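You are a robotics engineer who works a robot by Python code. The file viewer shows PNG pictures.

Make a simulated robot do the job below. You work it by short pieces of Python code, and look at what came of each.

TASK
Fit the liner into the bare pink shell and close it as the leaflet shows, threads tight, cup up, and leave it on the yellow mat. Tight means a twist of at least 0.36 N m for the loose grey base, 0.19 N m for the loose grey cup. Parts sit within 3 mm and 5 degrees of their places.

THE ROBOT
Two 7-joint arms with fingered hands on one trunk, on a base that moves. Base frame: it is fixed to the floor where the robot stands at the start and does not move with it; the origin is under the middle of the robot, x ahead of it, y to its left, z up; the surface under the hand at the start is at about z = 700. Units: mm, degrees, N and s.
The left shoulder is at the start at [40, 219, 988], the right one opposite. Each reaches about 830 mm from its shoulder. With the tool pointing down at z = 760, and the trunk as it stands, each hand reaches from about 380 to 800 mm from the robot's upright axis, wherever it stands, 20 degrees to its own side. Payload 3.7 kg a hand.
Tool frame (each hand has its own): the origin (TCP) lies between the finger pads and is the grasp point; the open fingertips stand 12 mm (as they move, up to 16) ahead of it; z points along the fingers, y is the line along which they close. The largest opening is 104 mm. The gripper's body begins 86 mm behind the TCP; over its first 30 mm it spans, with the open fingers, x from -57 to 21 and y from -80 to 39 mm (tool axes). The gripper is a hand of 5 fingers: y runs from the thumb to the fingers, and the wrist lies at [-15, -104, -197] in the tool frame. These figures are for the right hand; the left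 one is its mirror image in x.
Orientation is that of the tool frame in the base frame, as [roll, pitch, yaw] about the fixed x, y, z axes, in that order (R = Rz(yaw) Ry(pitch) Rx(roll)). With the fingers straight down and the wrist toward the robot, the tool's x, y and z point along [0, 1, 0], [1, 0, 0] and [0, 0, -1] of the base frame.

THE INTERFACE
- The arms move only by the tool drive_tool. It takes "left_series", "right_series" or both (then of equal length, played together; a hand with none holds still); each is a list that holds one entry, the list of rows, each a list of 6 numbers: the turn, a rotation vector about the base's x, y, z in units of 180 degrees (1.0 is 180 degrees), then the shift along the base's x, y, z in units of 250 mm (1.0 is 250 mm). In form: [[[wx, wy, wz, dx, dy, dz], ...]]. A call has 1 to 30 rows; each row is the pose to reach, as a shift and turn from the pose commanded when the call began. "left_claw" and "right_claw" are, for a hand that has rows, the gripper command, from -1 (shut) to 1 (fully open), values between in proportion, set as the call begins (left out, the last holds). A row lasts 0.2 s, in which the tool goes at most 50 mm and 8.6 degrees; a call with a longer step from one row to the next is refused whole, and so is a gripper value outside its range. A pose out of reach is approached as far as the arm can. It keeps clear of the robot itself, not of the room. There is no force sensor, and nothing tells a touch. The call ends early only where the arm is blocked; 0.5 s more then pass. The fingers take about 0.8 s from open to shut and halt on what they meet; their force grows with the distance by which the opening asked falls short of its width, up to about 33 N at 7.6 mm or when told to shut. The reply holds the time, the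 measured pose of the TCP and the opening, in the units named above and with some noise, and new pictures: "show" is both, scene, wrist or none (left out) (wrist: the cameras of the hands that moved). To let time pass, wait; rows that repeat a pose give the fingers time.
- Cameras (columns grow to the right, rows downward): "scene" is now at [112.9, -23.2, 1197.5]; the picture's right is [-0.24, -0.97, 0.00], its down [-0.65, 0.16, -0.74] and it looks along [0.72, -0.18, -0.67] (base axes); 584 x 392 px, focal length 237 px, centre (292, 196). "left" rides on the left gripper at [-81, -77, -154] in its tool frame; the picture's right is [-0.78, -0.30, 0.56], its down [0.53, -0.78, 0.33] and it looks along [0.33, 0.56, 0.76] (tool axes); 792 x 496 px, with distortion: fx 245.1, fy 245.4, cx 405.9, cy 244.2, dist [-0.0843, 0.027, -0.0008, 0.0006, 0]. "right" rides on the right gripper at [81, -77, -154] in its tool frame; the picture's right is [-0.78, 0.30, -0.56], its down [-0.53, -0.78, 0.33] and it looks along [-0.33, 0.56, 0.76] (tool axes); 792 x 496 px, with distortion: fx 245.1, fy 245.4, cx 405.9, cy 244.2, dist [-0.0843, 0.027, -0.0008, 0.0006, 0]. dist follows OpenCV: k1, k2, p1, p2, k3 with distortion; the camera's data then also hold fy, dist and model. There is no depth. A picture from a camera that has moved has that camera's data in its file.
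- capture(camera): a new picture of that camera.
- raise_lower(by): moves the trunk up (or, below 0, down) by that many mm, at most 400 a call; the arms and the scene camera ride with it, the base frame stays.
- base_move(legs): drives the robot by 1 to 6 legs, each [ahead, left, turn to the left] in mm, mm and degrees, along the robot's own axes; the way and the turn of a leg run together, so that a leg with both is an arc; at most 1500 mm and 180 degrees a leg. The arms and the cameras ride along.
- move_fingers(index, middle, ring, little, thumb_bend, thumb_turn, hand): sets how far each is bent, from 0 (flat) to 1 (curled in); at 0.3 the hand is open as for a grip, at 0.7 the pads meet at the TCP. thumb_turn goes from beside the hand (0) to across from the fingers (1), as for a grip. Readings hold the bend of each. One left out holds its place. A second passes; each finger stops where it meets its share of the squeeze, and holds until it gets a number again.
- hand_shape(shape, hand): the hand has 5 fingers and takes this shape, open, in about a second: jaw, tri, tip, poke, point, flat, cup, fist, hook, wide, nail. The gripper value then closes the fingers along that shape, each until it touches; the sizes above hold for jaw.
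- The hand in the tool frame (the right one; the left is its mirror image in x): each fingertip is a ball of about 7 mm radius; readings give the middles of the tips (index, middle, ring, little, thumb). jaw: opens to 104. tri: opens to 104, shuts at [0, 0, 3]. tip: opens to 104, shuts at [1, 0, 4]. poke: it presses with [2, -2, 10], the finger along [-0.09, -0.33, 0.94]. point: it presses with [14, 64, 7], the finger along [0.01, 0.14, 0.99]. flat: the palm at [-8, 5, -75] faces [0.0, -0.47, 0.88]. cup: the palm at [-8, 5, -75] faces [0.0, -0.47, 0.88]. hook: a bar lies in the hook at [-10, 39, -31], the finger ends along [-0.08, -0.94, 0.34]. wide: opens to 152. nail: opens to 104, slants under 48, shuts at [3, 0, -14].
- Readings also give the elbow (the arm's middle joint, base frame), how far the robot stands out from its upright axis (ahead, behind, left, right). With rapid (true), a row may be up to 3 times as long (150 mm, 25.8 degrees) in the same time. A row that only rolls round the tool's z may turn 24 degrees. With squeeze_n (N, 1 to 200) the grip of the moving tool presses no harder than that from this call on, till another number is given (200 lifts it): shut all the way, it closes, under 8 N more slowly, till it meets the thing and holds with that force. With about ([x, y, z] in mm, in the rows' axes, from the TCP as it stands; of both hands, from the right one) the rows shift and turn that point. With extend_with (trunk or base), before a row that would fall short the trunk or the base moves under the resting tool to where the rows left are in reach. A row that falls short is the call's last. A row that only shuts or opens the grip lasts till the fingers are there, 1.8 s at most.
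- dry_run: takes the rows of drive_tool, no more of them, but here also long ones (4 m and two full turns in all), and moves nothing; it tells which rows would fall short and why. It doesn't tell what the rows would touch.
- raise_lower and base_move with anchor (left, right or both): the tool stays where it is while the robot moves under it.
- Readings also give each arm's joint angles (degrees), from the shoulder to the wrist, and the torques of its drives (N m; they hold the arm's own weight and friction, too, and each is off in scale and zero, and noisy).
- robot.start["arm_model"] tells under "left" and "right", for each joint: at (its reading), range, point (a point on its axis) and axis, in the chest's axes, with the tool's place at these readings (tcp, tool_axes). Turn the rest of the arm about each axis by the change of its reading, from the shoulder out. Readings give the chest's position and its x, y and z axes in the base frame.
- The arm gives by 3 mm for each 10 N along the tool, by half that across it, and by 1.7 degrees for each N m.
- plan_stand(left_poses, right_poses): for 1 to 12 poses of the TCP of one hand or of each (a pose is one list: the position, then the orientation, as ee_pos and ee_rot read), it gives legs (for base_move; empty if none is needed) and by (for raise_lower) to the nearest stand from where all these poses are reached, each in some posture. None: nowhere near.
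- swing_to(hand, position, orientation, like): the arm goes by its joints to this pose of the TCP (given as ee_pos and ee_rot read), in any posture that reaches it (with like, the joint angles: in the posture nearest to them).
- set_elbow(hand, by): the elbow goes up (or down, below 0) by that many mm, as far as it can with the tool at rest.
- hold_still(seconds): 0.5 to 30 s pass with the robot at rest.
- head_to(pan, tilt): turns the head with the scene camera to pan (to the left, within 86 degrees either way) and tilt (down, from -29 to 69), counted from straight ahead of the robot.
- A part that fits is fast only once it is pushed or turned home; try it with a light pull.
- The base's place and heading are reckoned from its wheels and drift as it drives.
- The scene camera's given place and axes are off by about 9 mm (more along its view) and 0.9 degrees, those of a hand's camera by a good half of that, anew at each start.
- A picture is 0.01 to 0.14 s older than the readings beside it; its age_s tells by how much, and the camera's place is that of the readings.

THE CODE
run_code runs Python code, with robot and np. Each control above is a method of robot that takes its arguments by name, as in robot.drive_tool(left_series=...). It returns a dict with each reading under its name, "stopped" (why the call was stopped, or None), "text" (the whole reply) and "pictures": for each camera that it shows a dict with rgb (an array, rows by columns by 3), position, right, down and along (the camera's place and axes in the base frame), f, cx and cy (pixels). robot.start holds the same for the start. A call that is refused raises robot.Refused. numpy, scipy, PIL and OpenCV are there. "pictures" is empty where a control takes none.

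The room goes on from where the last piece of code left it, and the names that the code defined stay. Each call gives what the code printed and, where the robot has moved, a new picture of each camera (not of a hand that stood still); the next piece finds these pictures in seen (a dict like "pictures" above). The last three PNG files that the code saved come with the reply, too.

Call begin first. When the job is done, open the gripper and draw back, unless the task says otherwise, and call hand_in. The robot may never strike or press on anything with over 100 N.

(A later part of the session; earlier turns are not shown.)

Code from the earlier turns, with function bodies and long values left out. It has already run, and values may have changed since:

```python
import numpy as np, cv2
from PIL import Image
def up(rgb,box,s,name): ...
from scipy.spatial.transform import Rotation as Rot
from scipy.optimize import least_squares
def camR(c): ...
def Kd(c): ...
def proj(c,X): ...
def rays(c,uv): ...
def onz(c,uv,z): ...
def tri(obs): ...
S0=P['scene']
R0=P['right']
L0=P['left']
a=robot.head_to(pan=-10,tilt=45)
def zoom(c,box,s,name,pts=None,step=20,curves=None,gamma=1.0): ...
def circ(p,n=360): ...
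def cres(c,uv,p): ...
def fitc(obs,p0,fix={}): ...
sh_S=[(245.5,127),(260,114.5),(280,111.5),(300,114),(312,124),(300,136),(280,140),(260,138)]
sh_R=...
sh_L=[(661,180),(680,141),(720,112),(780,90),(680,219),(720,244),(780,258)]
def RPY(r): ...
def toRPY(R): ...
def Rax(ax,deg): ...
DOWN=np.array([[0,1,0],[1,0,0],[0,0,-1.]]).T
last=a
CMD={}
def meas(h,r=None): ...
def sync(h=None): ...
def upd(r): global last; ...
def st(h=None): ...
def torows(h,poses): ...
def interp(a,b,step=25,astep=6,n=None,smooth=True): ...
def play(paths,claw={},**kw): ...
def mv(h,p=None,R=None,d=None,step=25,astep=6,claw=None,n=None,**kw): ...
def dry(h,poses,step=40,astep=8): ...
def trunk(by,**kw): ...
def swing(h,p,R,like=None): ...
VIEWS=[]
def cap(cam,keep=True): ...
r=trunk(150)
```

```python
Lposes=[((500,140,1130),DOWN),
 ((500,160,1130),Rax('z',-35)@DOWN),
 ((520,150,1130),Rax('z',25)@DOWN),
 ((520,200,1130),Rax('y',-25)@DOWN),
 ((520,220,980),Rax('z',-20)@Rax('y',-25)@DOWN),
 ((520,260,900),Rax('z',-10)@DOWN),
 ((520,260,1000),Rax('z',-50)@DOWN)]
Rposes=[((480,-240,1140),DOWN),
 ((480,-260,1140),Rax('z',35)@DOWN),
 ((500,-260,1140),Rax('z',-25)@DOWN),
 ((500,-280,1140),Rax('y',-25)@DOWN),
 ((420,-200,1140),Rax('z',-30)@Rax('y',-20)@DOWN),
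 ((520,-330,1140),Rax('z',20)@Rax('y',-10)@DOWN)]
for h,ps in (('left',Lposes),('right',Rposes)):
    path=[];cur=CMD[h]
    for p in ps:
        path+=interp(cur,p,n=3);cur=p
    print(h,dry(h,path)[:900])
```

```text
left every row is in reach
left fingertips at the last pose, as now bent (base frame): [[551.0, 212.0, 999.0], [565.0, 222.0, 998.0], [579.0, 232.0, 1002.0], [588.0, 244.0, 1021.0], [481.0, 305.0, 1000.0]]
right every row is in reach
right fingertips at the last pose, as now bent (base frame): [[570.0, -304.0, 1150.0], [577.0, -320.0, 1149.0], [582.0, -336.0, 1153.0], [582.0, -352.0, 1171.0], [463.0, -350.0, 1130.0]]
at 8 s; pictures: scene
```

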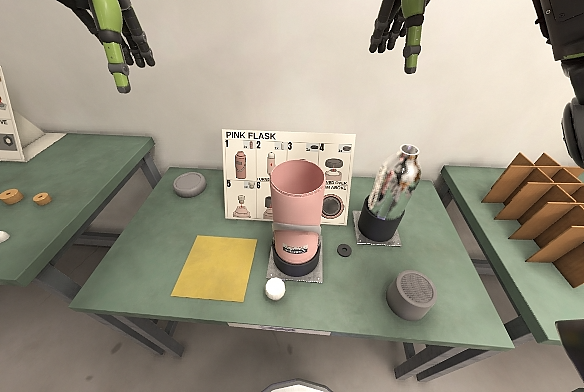

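```python
def sheet(cs,name,cols=2,s=1):
    ims=[cv2.resize(c['rgb'],(int(792*s),int(496*s))) if c['rgb'].shape[1]!=792 or s!=1 else c['rgb'].copy() for c in cs]
    for im,c in zip(ims,cs): cv2.putText(im,str(c.get('id','')),(5,20),0,0.7,(255,0,0),2)
    while len(ims)%cols: ims.append(np.zeros_like(ims[0]))
    Image.fromarray(np.vstack([np.hstack(ims[i:i+cols]) for i in range(0,len(ims),cols)])).save(name)
cl=[];cr=[]
for p,R in Lposes:
    mv('left',p,R); robot.hold_still(seconds=0.5); cl.append(cap('left')); st('left')
mv('left',(480,260,1130),DOWN)
for p,R in Rposes:
    mv('right',p,R); robot.hold_still(seconds=0.5); cr.append(cap('right')); st('right')
sheet(cl,'a.png'); sheet(cr,'b.png')
```

```text
Traceback (most recent call last):
  File "code7", line 9, in <module>
    mv('left',p,R); robot.hold_still(seconds=0.5); cl.append(cap('left')); st('left')
                                                                           ~~^^^^^^^^
  File "code5", line 21, in st
    p,R=meas(k); cp,cR=CMD[k]
        ~~~~^^^
  File "code5", line 11, in meas
    r=r or last; return np.array(r[h+'_ee_pos'],float),RPY(r[h+'_ee_rot'])
                                 ~^^^^^^^^^^^^^
KeyError: 'left_ee_pos'
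at 11 s; pictures: scene, left
```

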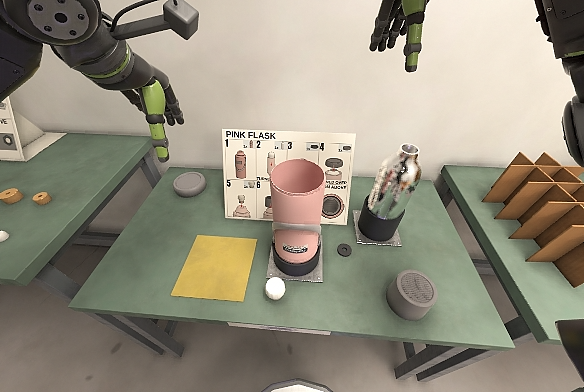

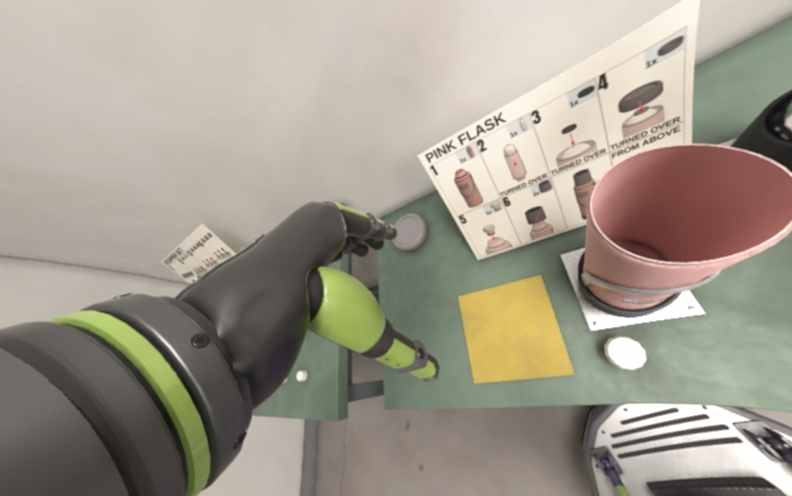

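```python
print(last.keys(), last['text'])
def upd(r):
    global last
    if 'left_ee_pos' in r: last=r
    if r.get('stopped'): print('STOPPED:',r['stopped'])
    return r
def wait(s=0.5): return upd(robot.hold_still(seconds=s))
def cap(cam,keep=True):
    r=robot.capture(camera=cam); c=dict(r['pictures'][cam]); c['cam']=cam
    c['read']={k:v for k,v in last.items() if k not in('pictures','text')}
    if keep: c['id']=len(VIEWS); VIEWS.append(c)
    return c
wait()
cl=[];cr=[]
for p,R in Lposes:
    mv('left',p,R); wait(); cl.append(cap('left')); st('left')
mv('left',(480,260,1130),DOWN)
for p,R in Rposes:
    mv('right',p,R); wait(); cr.append(cap('right')); st('right')
sheet(cl,'a.png'); sheet(cr,'b.png')
```

```text
dict_keys(['stopped', 'text', 'taken', 'pictures']) taken
left pos [ 499.2  139.8 1133.4] rpy [-179.9    0.    89.9] w 103.6 err [-0.8 -0.2  3.4] [ 0.   0.1 -0.1] 
   q [99.5, 36.8, -64.5, 104.3, 70.4, -102.6, 60.3] tq [12.69, -0.67, 6.34, 0.44, -0.58, 0.69, -0.05] bend [0.3, 0.3, 0.3, 0.3, 0.3, 0.97] elbow [298.5, 393.0, 1190.2]
left pos [ 499.1  160.8 1131.5] rpy [-179.9    0.    55.1] w 103.6 err [-0.9  0.8  1.5] [0.06 0.08 0.1 ] 
   q [92.5, 44.4, -56.8, 100.1, 84.8, -89.4, 19.9] tq [12.84, -0.36, 6.16, 0.73, -0.25, 1.0, 0.0] bend [0.3, 0.3, 0.3, 0.3, 0.3, 0.97] elbow [279.3, 429.6, 1165.2]
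left pos [ 518.2  149.8 1131.4] rpy [-179.8    0.1  115.1] w 103.6 err [-1.8 -0.2  1.4] [-0.18  0.14  0.1 ] 
   q [111.5, 32.9, -83.2, 97.8, 72.8, -104.3, 83.8] tq [12.78, -0.19, 5.93, 0.28, -0.64, 0.35, -0.06] bend [0.3, 0.3, 0.3, 0.3, 0.3, 0.97] elbow [295.5, 379.8, 1248.9]
left pos [ 519.2  201.5 1132.1] rpy [155.2   0.2  90.1] w 103.6 err [-0.8  1.5  2.1] [-0.2  0.2  0.1] 
   q [107.1, 57.4, -83.5, 123.9, 52.2, -77.8, 69.6] tq [10.21, -1.78, 6.14, -0.41, -0.89, 0.61, -0.04] bend [0.3, 0.3, 0.3, 0.3, 0.3, 0.97] elbow [218.1, 478.0, 1202.8]
left pos [518.  220.8 981.8] rpy [154.7   0.2  70.2] w 103.7 err [-2.   0.8  1.8] [-0.29 -0.21  0.2 ] 
   q [86.7, 71.6, -92.0, 123.7, 37.4, -39.2, 58.1] tq [8.92, 0.41, 6.78, 1.91, -0.53, 0.83, -0.08] bend [0.3, 0.3, 0.3, 0.3, 0.3, 0.97] elbow [158.2, 511.7, 1133.6]
left pos [520.6 259.1 902.3] rpy [-179.9    0.    80.2] w 103.7 err [ 0.6 -0.9  2.3] [0.02 0.1  0.2 ] 
   q [87.4, 62.5, -96.2, 109.2, 59.4, -54.3, 47.4] tq [11.52, 0.62, 7.23, 1.53, -0.43, 0.71, -0.02] bend [0.3, 0.3, 0.3, 0.3, 0.3, 0.97] elbow [202.6, 490.9, 1139.9]
left pos [ 517.7  260.  1000.2] rpy [179.9   0.   40.2] w 103.7 err [-2.3  0.   0.2] [-0.08 -0.06  0.2 ] 
   q [97.4, 62.2, -90.0, 94.9, 105.5, -60.8, -19.3] tq [11.64, -0.75, 7.36, 1.06, 0.26, 0.97, -0.06] bend [0.3, 0.3, 0.3, 0.3, 0.3, 0.97] elbow [202.9, 489.6, 1167.5]
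right pos [ 478.7 -239.6 1143.9] rpy [179.7   0.1  90. ] w 103.4 err [-1.3  0.4  3.9] [-0.1 -0.3  0. ] 
   q [100.4, 54.4, -64.1, 109.4, -103.5, 98.1, -129.5] tq [12.53, -1.08, 4.61, -1.17, -0.37, -0.64, -0.1] bend [0.3, 0.3, 0.3, 0.3, 0.3, 0.97] elbow [232.4, -468.6, 1192.4]
right pos [ 476.4 -260.6 1142.2] rpy [179.9   0.1 124.7] w 103.4 err [-3.6 -0.6  2.2] [-0.02 -0.14 -0.3 ] 
   q [91.6, 59.2, -54.6, 100.7, -87.2, 89.2, -172.1] tq [12.69, -1.02, 4.57, -0.41, -0.04, -0.91, 0.03] bend [0.3, 0.3, 0.3, 0.3, 0.3, 0.97] elbow [217.8, -481.4, 1168.3]
right pos [ 497.9 -258.6 1143.1] rpy [179.9   0.1  65.1] w 103.4 err [-2.1  1.4  3.1] [-0.13 -0.05  0.1 ] 
   q [106.8, 50.3, -75.0, 105.3, -109.7, 105.7, -108.1] tq [12.79, -1.64, 4.51, -1.56, -0.42, -0.43, -0.07] bend [0.3, 0.3, 0.3, 0.3, 0.3, 0.97] elbow [246.1, -450.2, 1219.4]
right pos [ 497.7 -280.4 1142.1] rpy [154.9   0.1  89.9] w 103.4 err [-2.3 -0.4  2.1] [-0.1 -0.1 -0.1] 
   q [98.6, 72.0, -71.8, 125.8, -123.0, 73.0, -123.8] tq [10.18, -2.09, 4.75, -1.85, -0.54, -0.76, 0.03] bend [0.3, 0.3, 0.3, 0.3, 0.3, 0.97] elbow [155.8, -514.1, 1176.2]
right pos [ 417.2 -199.8 1143.5] rpy [159.9   0.3  60.2] w 103.4 err [-2.8  0.2  3.5] [-0.31  0.06  0.2 ] 
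   q [121.7, 43.3, -89.3, 133.1, -111.4, 115.2, -73.4] tq [10.44, -1.87, 3.9, -2.5, -0.63, 0.23, 0.0] bend [0.3, 0.3, 0.3, 0.3, 0.3, 0.97] elbow [249.5, -420.8, 1281.2]
right pos [ 516.6 -330.  1142.1] rpy [169.8  -0.2 109.9] w 103.4 err [-3.4  0.   2.1] [ 0.26 -0.12 -0.1 ] 
   q [113.3, 71.0, -87.1, 99.4, -86.6, 66.7, -168.7] tq [10.93, -4.87, 5.15, -1.58, -0.02, -1.12, 0.01] bend [0.3, 0.3, 0.3, 0.3, 0.3, 0.97] elbow [151.2, -513.3, 1199.9]
at 49 s; pictures: scene, right, left, a.png, b.png
```

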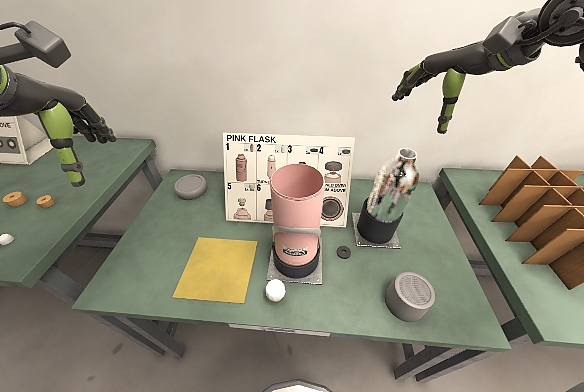

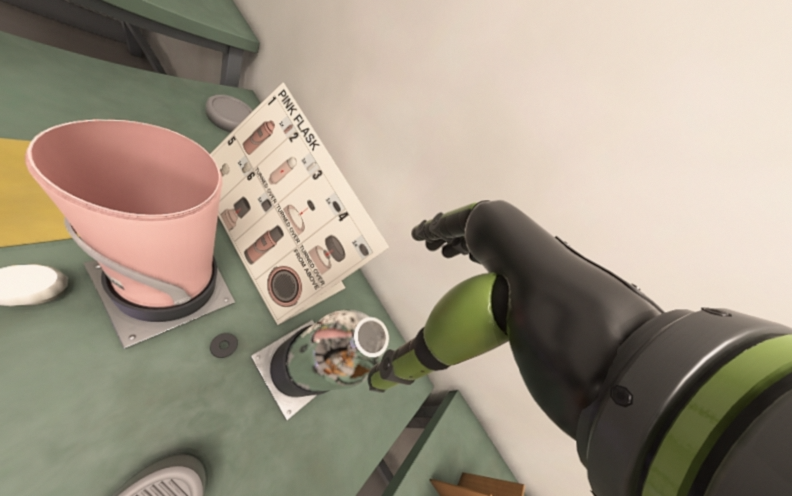

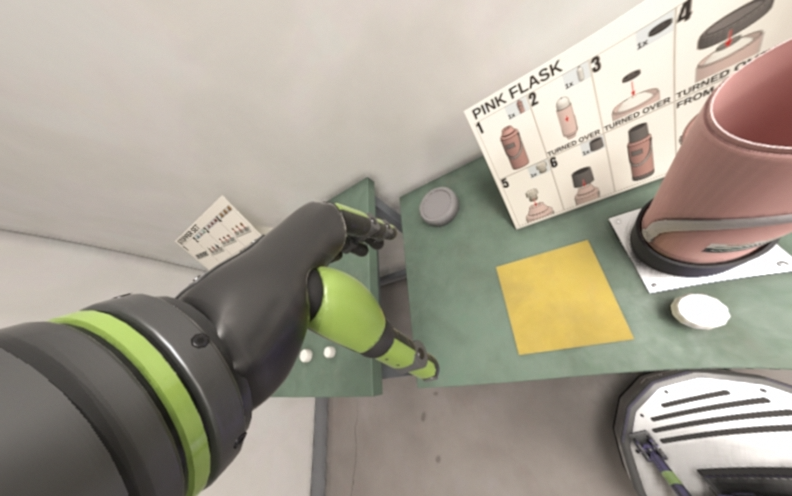

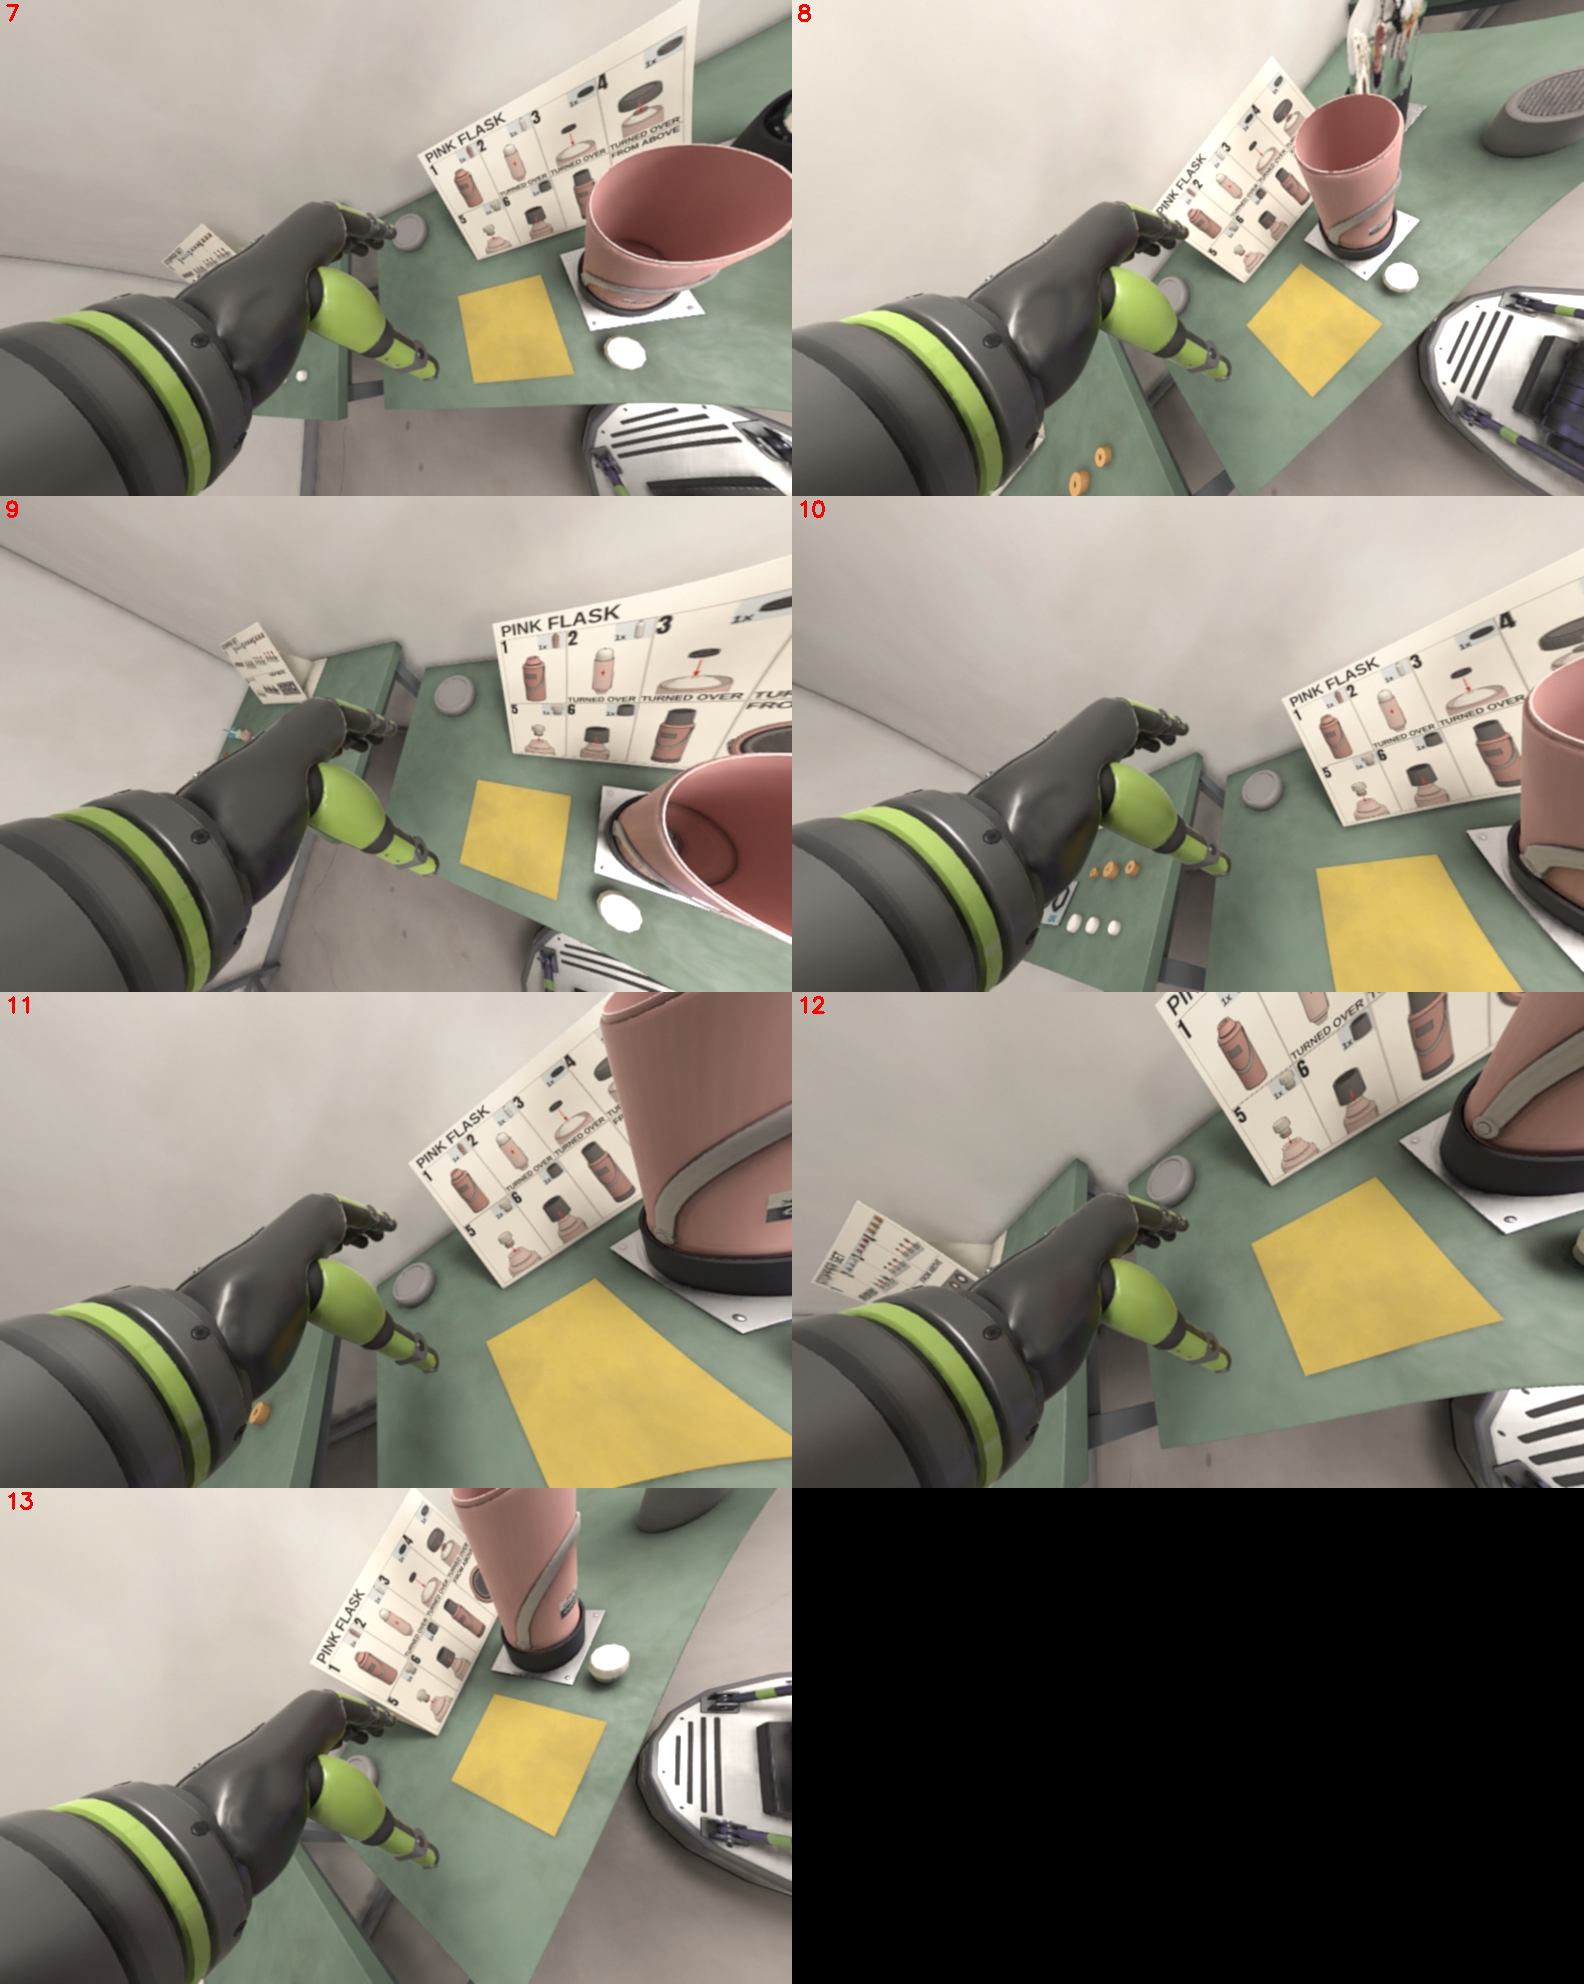

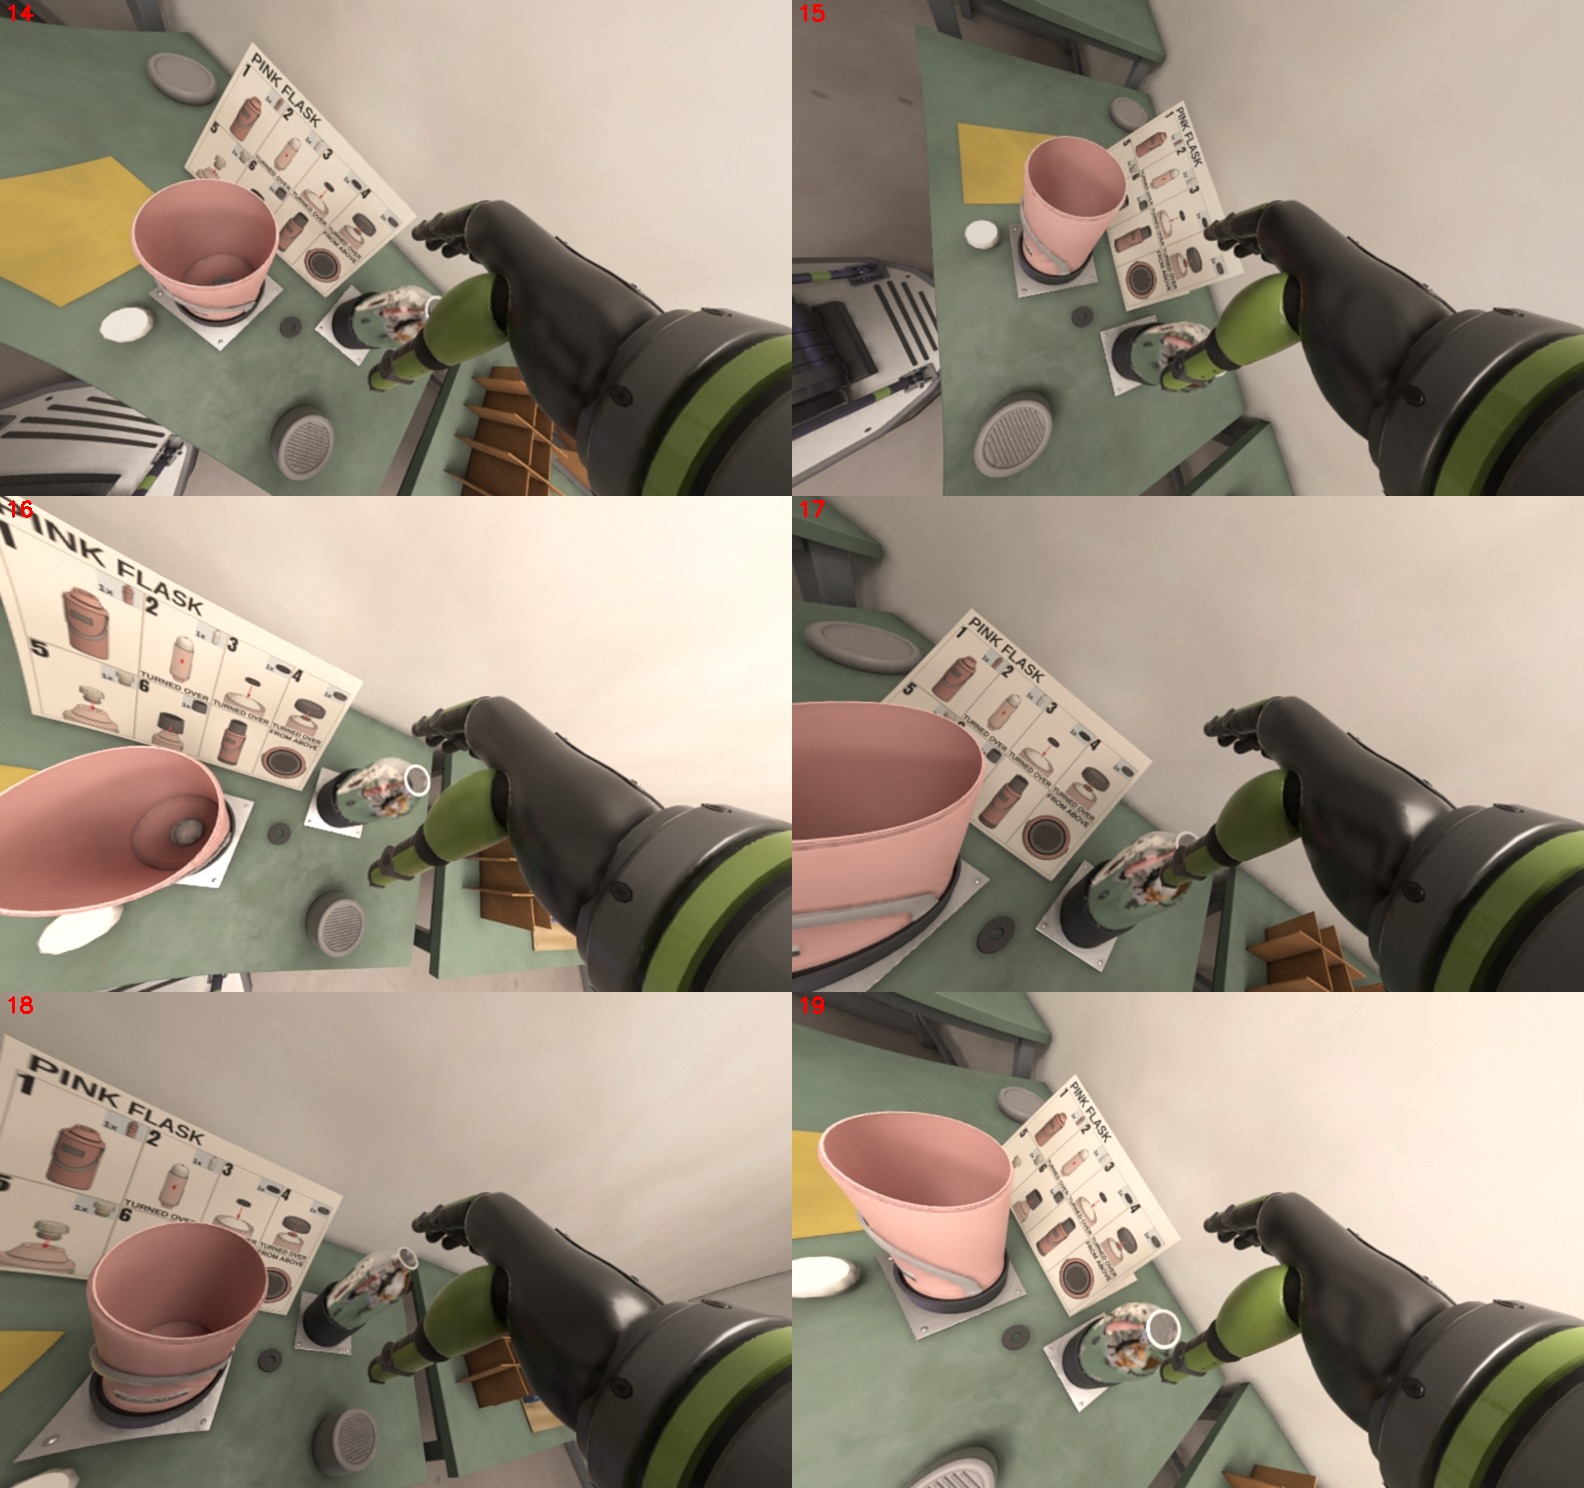

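```python
S0=dict(S0);S0['cam']='scene';R0=dict(R0);R0['cam']='right';L0=dict(L0);L0['cam']='left'
picks={7:dict(m1=(458,296),m2=(541,275),m3=(574,374),m4=(474,383),TL=(418,155),BL=(477,260),pFL=(560,254),pNL=(591,330),pNR=(704,314)),
8:dict(m1=(455,325),m2=(508,263),m3=(590,324),m4=(520,397),BL=(452,282),TR=(481,57),pFL=(513,235),pNL=(574,279),pNR=(627,221)),
9:dict(m1=(478,284),m2=(571,301),m3=(557,404),m4=(460,367),TL=(492,128),BL=(513,257),pFL=(602,290),pNL=(595,375)),
10:dict(m1=(524,373),m2=(645,358),TL=(490,202),BL=(552,331),pFL=(674,334)),
11:dict(m1=(487,350),m2=(595,286),TL=(409,169),BL=(502,296),pFL=(610,254),pNL=(744,341)),
12:dict(m1=(459,253),m2=(583,185),m3=(711,328),m4=(513,384),TL=(363,14),BL=(478,194),pFL=(607,148),pNL=(714,241)),
13:dict(m1=(452,292),m2=(494,206),m3=(606,235),m4=(555,348),TL=(310,175),BL=(438,247),pFL=(492,182),pNL=(573,196),pNR=(604,122)),
14:dict(m1=(111,156),m3=(61,306),TL=(252,42),BL=(184,167),BR=(326,297),pNR=(220,349),pFR=(283,290),pNL=(149,291),lNL=(315,326),lFL=(352,286),lNR=(356,364)),
15:dict(m4=(166,123),m3=(172,204),TL=(392,100),BR=(333,310),pNR=(226,297),pFR=(306,281),pNL=(217,229),lNL=(309,332),lNR=(323,395)),
16:dict(BL=(32,218),BR=(303,295),TR=(363,186),pNR=(220,391),pFR=(254,304),lNL=(305,326),lNR=(360,341),lFL=(319,272)),
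17:dict(TL=(179,112),TR=(360,265),BR=(257,384),pFR=(198,382),lNL=(243,430),lNR=(310,476),lFL=(293,364)),
18:dict(TL=(5,42),TR=(343,204),BR=(287,322),pNR=(209,438),pNL=(14,471),lNL=(295,357),lNR=(350,362),m2=(64,339)),
19:dict(TL=(284,82),TR=(388,248),BR=(277,324),pNR=(127,347),pFR=(235,301),lNL=(251,355),lNR=(288,419)),
4:dict(m1=(485,309),m2=(564,291),m3=(597,383),m4=(502,390),TL=(454,182),TR=(716,56),BL=(502,275),pFL=(582,273),pNL=(612,345),pNR=(721,332)),
5:dict(m1=(115,193),m3=(73,330),TL=(238,94),BL=(181,199),BR=(311,314),TR=(389,245),pNR=(213,366),pFR=(271,308),lNL=(301,344),lNR=(341,377),lFL=(335,303)),
3:dict(m1=(198,235),m2=(257,239),m3=(244,302),m4=(172,295),TL=(222,128),TR=(356,134),BL=(225,224),BR=(344,228),pNR=(322,282),lNL=(357,244),lNR=(401,246)),
0:dict(m1=(182,204),m2=(251,207),m3=(233,274),m4=(147,267),TL=(211,79),TR=(364,83),BL=(215,186),BR=(355,193),pNR=(328,253),lNL=(366,211),lNR=(419,214)),
}
VIEWS.append(S0);S0['id']=len(VIEWS)-1
picks[S0['id']]=dict(m1=(165,225.5),m2=(237,225.5),m3=(220,297),m4=(128,296),TL=(191.5,100),TR=(343.5,100),BL=(199,206),BR=(339.5,206),pNR=(316,268),lNL=(352.8,223),lNR=(403,224))
OBS=[]
for i,d in picks.items():
    c=VIEWS[i]; g=c['rgb'].astype(np.float32)
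    for n,uv in d.items():
        gi=(g[...,0]-g[...,2]) if n[0]=='m' else (g[...,0] if n[0] in 'pl' else g.mean(2))
        q=cv2.cornerSubPix(np.ascontiguousarray(gi),np.array([[uv]],np.float32),(5,5),(-1,-1),(3,50,0.01))[0,0] if min(uv)>8 else np.array(uv)
        if np.linalg.norm(q-uv)>2.0: q=np.array(uv,float)
        OBS.append((i,n,np.array(q,float)))
names=sorted({n for _,n,_ in OBS})
CAL={k:np.zeros(6) for k in('scene','left','right')}
def corr(c,e=None):
    if c.get('corr'): c=c['raw']
    e=CAL[c['cam']] if e is None else e
    M=camR(c); M2=M@Rot.from_rotvec(np.radians(e[3:6])).as_matrix()
    d=dict(c); d.update(position=np.array(c['position'])+M@e[:3],right=M2[:,0],down=M2[:,1],along=M2[:,2],corr=True,raw=c); return d
X0={n:tri([(VIEWS[i],uv) for i,m,uv in OBS if m==n])[0] for n in names}
vids=sorted(picks)
def res(x,pr=True):
    cal={k:x[6*j:6*j+6] for j,k in enumerate(('scene','left','right'))}
    Xs=x[18:].reshape(-1,3); out=[]
    for i in vids:
        o=[(names.index(n),uv) for j,n,uv in OBS if j==i]
        c=corr(VIEWS[i],cal[VIEWS[i]['cam']])
        out.append((proj(c,Xs[[k for k,_ in o]])-np.array([u for _,u in o])).ravel())
    out=np.concatenate(out)
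    if pr: out=np.r_[out,x[:18]/np.array([6,6,9,.6,.6,.6]+[4,4,4,.4,.4,.4]*2)*0.5]
    return out
x0=np.r_[np.zeros(18),np.concatenate([X0[n] for n in names])]
r=least_squares(res,x0,loss='soft_l1',f_scale=0.7)
print('rms',np.sqrt(np.mean(res(x0,0)**2)),np.sqrt(np.mean(res(r.x,0)**2)))
cov=np.linalg.inv(r.jac.T@r.jac)*0.25; sd=np.sqrt(np.diag(cov))
for j,k in enumerate(('scene','left','right')): CAL[k]=r.x[6*j:6*j+6]; print(k,CAL[k],sd[6*j:6*j+6])
PT={n:r.x[18+3*j:21+3*j] for j,n in enumerate(names)}
for n in names: print(n,PT[n])
e=res(r.x,0).reshape(-1,2); k=0
for i in vids:
    n=len(picks[i]); print(i,VIEWS[i]['cam'],e[k:k+n].mean(0),np.abs(e[k:k+n]).max()); k+=n
```

```text
rms 3.4273978928473916 0.8488009884927082
scene [-7.26  4.34 -3.04  0.56 -0.6  -0.19] [2.14 2.25 0.88 0.17 0.16 0.1 ]
left [ 5.96  1.52 -7.33  0.38 -0.12 -0.04] [0.75 0.79 0.58 0.06 0.07 0.07]
right [-3.16 -0.01  1.66  0.33  0.38  0.58] [1.16 1.39 0.91 0.1  0.12 0.09]
BL [677.37 137.57 705.92]
BR [ 576.38 -270.53  703.76]
TL [822.45 100.46 965.19]
TR [ 720.85 -306.38  964.93]
lFL [ 630.68 -311.1   715.77]
lNL [ 501.88 -281.19  703.99]
lNR [ 467.02 -413.99  703.42]
m1 [621.67 226.05 702.01]
m2 [572.26  32.93 700.83]
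m3 [378.76  82.59 700.15]
m4 [428.42 276.2  700.33]
pFL [588.42 -23.24 705.14]
pFR [ 550.41 -176.54  694.41]
pNL [434.    14.98 702.2 ]
pNR [ 394.18 -138.44  702.36]
0 scene [-0.03  0.  ] 1.28572629370899
3 scene [ 0.27 -0.64] 6.086846045878076
4 left [0.25 0.04] 0.566771221077147
5 right [0.61 0.22] 0.9807808865448351
7 left [-0.16 -0.39] 0.861444314470873
8 left [-0.12  0.29] 4.26518652731923
9 left [0.07 0.1 ] 0.44894231716261856
10 left [ 0.08 -0.1 ] 0.5274005118895957
11 left [-0.17  0.35] 1.522427104918279
12 left [-0.06  0.28] 0.8456782755023369
13 left [-0.05 -0.27] 0.9721226284819124
14 right [-0.55  0.44] 2.5648136097330507
15 right [ 0.21 -0.72] 5.659468311451661
16 right [0.42 0.67] 2.842301604933027
17 right [0.85 0.06] 1.8445685268635543
18 right [-0.37 -0.66] 2.1785406577734534
19 right [-0.85  0.07] 3.291493055575529
20 scene [-0.04  0.02] 1.3514391037168707
at 49 s; pictures: none, as the robot has not moved
```

```python
k=0;bad=[]
for i in vids:
    for j,n,uv in [o for o in OBS if o[0]==i]:
        if np.abs(e[k]).max()>1.7: print(i,n,uv,e[k]); 
        if np.abs(e[k]).max()>2.4 or n in('lFL',): bad.append((i,n))
        k+=1
OBS=[o for o in OBS if (o[0],o[1]) not in bad]
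names=sorted({n for _,n,_ in OBS})
x0=np.r_[np.concatenate([CAL[k] for k in('scene','left','right')]),np.concatenate([PT[n] for n in names])]
r=least_squares(res,x0,loss='soft_l1',f_scale=0.7)
print('rms',np.sqrt(np.mean(res(r.x,0)**2)))
for j,k in enumerate(('scene','left','right')): CAL[k]=r.x[6*j:6*j+6]; print(k,CAL[k])
PT={n:r.x[18+3*j:21+3*j] for j,n in enumerate(names)}
for n in names: print(n,PT[n])
e=res(r.x,0).reshape(-1,2); k=0
for i in vids:
    n=len([o for o in OBS if o[0]==i]); print(i,VIEWS[i]['cam'],e[k:k+n].mean(0),e[k:k+n].std(0)); k+=n
print(fitc([(corr(S0),sh_S),(corr(R0),sh_R),(corr(L0),sh_L)],[480,-90,1000,55]))
for i in (7,8,14,15):
    c=VIEWS[i]; p,R=meas(c['cam'],c['read']); print(R.T@(c['position']-p), (R.T@camR(c)).ravel())
```

```text
3 BL [225. 224.] [-0.02 -6.09]
3 BR [344. 228.] [ 2.21 -2.82]
8 pFL [513. 235.] [-1.12  4.27]
14 pNL [149. 291.] [-1.62  2.43]
14 lNL [315. 326.] [-0.68  2.56]
14 lFL [352. 286.] [-1.86 -1.25]
14 lNR [356. 364.] [1.92 1.66]
15 pNL [217.16 229.77] [-0.43 -5.66]
16 lNL [305. 326.] [-0.58  2.75]
16 lFL [319. 272.] [2.84 0.51]
17 lNL [242.55 431.9 ] [ 1.84 -0.41]
18 pNL [ 14. 471.] [-0.15 -2.18]
19 pNR [127. 347.] [-3.29  0.47]
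rms 0.5020011105419252
scene [-7.32  3.36 -3.26  0.48 -0.58 -0.17]
left [ 5.61  1.29 -7.41  0.4  -0.07  0.02]
right [-3.2  -1.03  1.3   0.21  0.42  0.59]
BL [677.56 137.32 705.99]
BR [ 575.93 -270.76  704.85]
TL [822.71 100.05 965.23]
TR [ 720.48 -306.5   965.3 ]
lNL [ 500.61 -280.56  705.63]
lNR [ 466.54 -414.1   703.6 ]
m1 [621.98 225.98 701.77]
m2 [572.08  32.91 701.15]
m3 [378.75  82.63 700.37]
m4 [428.62 276.32 700.21]
pFL [588.17 -23.13 705.51]
pFR [ 550.34 -176.58  694.31]
pNL [433.64  15.29 703.26]
pNR [ 393.69 -138.15  703.11]
0 scene [-0.02 -0.04] [0.54 0.22]
3 scene [0.08 0.14] [0.68 0.34]
4 left [0.22 0.05] [0.25 0.21]
5 right [0.57 0.3 ] [0.23 0.22]
7 left [-0.16 -0.34] [0.29 0.14]
8 left [-0.01 -0.18] [0.43 0.53]
9 left [0.06 0.13] [0.22 0.09]
10 left [ 0.1  -0.18] [0.29 0.15]
11 left [-0.12  0.32] [0.6  0.57]
12 left [-0.03  0.32] [0.25 0.19]
13 left [-0.1  -0.24] [0.09 0.32]
14 right [-0.35  0.17] [0.88 0.59]
15 right [ 0.06 -0.16] [0.33 0.38]
16 right [0.18 0.45] [0.68 0.32]
17 right [1.01 0.1 ] [0.59 0.78]
18 right [-0.36 -0.49] [0.31 0.51]
19 right [-0.59  0.05] [0.38 0.37]
20 scene [-0.02 -0.02] [0.52 0.18]
(array([ 488.86,  -80.21, 1021.74,   57.33]), np.float64(0.8546316245729538))
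[ -82.23  -77.32 -153.57] [-0.78  0.53  0.34 -0.29 -0.78  0.55  0.56  0.33  0.76]
[ -81.58  -76.14 -154.97] [-0.78  0.53  0.33 -0.29 -0.78  0.56  0.56  0.33  0.76]
[  79.53  -77.3  -153.85] [-0.78 -0.53 -0.34  0.29 -0.78  0.56 -0.56  0.33  0.76]
[  79.35  -77.3  -154.37] [-0.78 -0.54 -0.33  0.3  -0.78  0.56 -0.56  0.33  0.76]
at 49 s; pictures: none, as the robot has not moved
```

```python
def rectify(c,s=3.5,u0=0,u1=420,v0=0,v1=300):
    c=corr(c); ex=(PT['TR']-PT['TL']); ex/=np.linalg.norm(ex); ey=(PT['BL']-PT['TL']); ey/=np.linalg.norm(ey)
    U,V=np.meshgrid(np.arange(u0,u1,1/s),np.arange(v0,v1,1/s))
    X=PT['TL']+U.reshape(-1,1)*ex+V.reshape(-1,1)*ey
    uv=proj(c,X).astype(np.float32).reshape(U.shape+(2,))
    return cv2.remap(c['rgb'],uv[...,0],uv[...,1],cv2.INTER_CUBIC)
Image.fromarray(rectify(VIEWS[9])).save('a.png')
Image.fromarray(rectify(VIEWS[16])).save('b.png')
ims=[zoom(VIEWS[16],(290,240,450,360),5,None),zoom(VIEWS[19],(240,280,400,430),5,None)[:600],zoom(VIEWS[18],(280,240,440,370),5,None)[:600],zoom(VIEWS[5],(290,280,450,400),5,None)]
Image.fromarray(np.vstack([np.hstack(ims[:2]),np.hstack(ims[2:])])).save('c.png')
```

```text
at 49 s; pictures: a.png, b.png, c.png
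```

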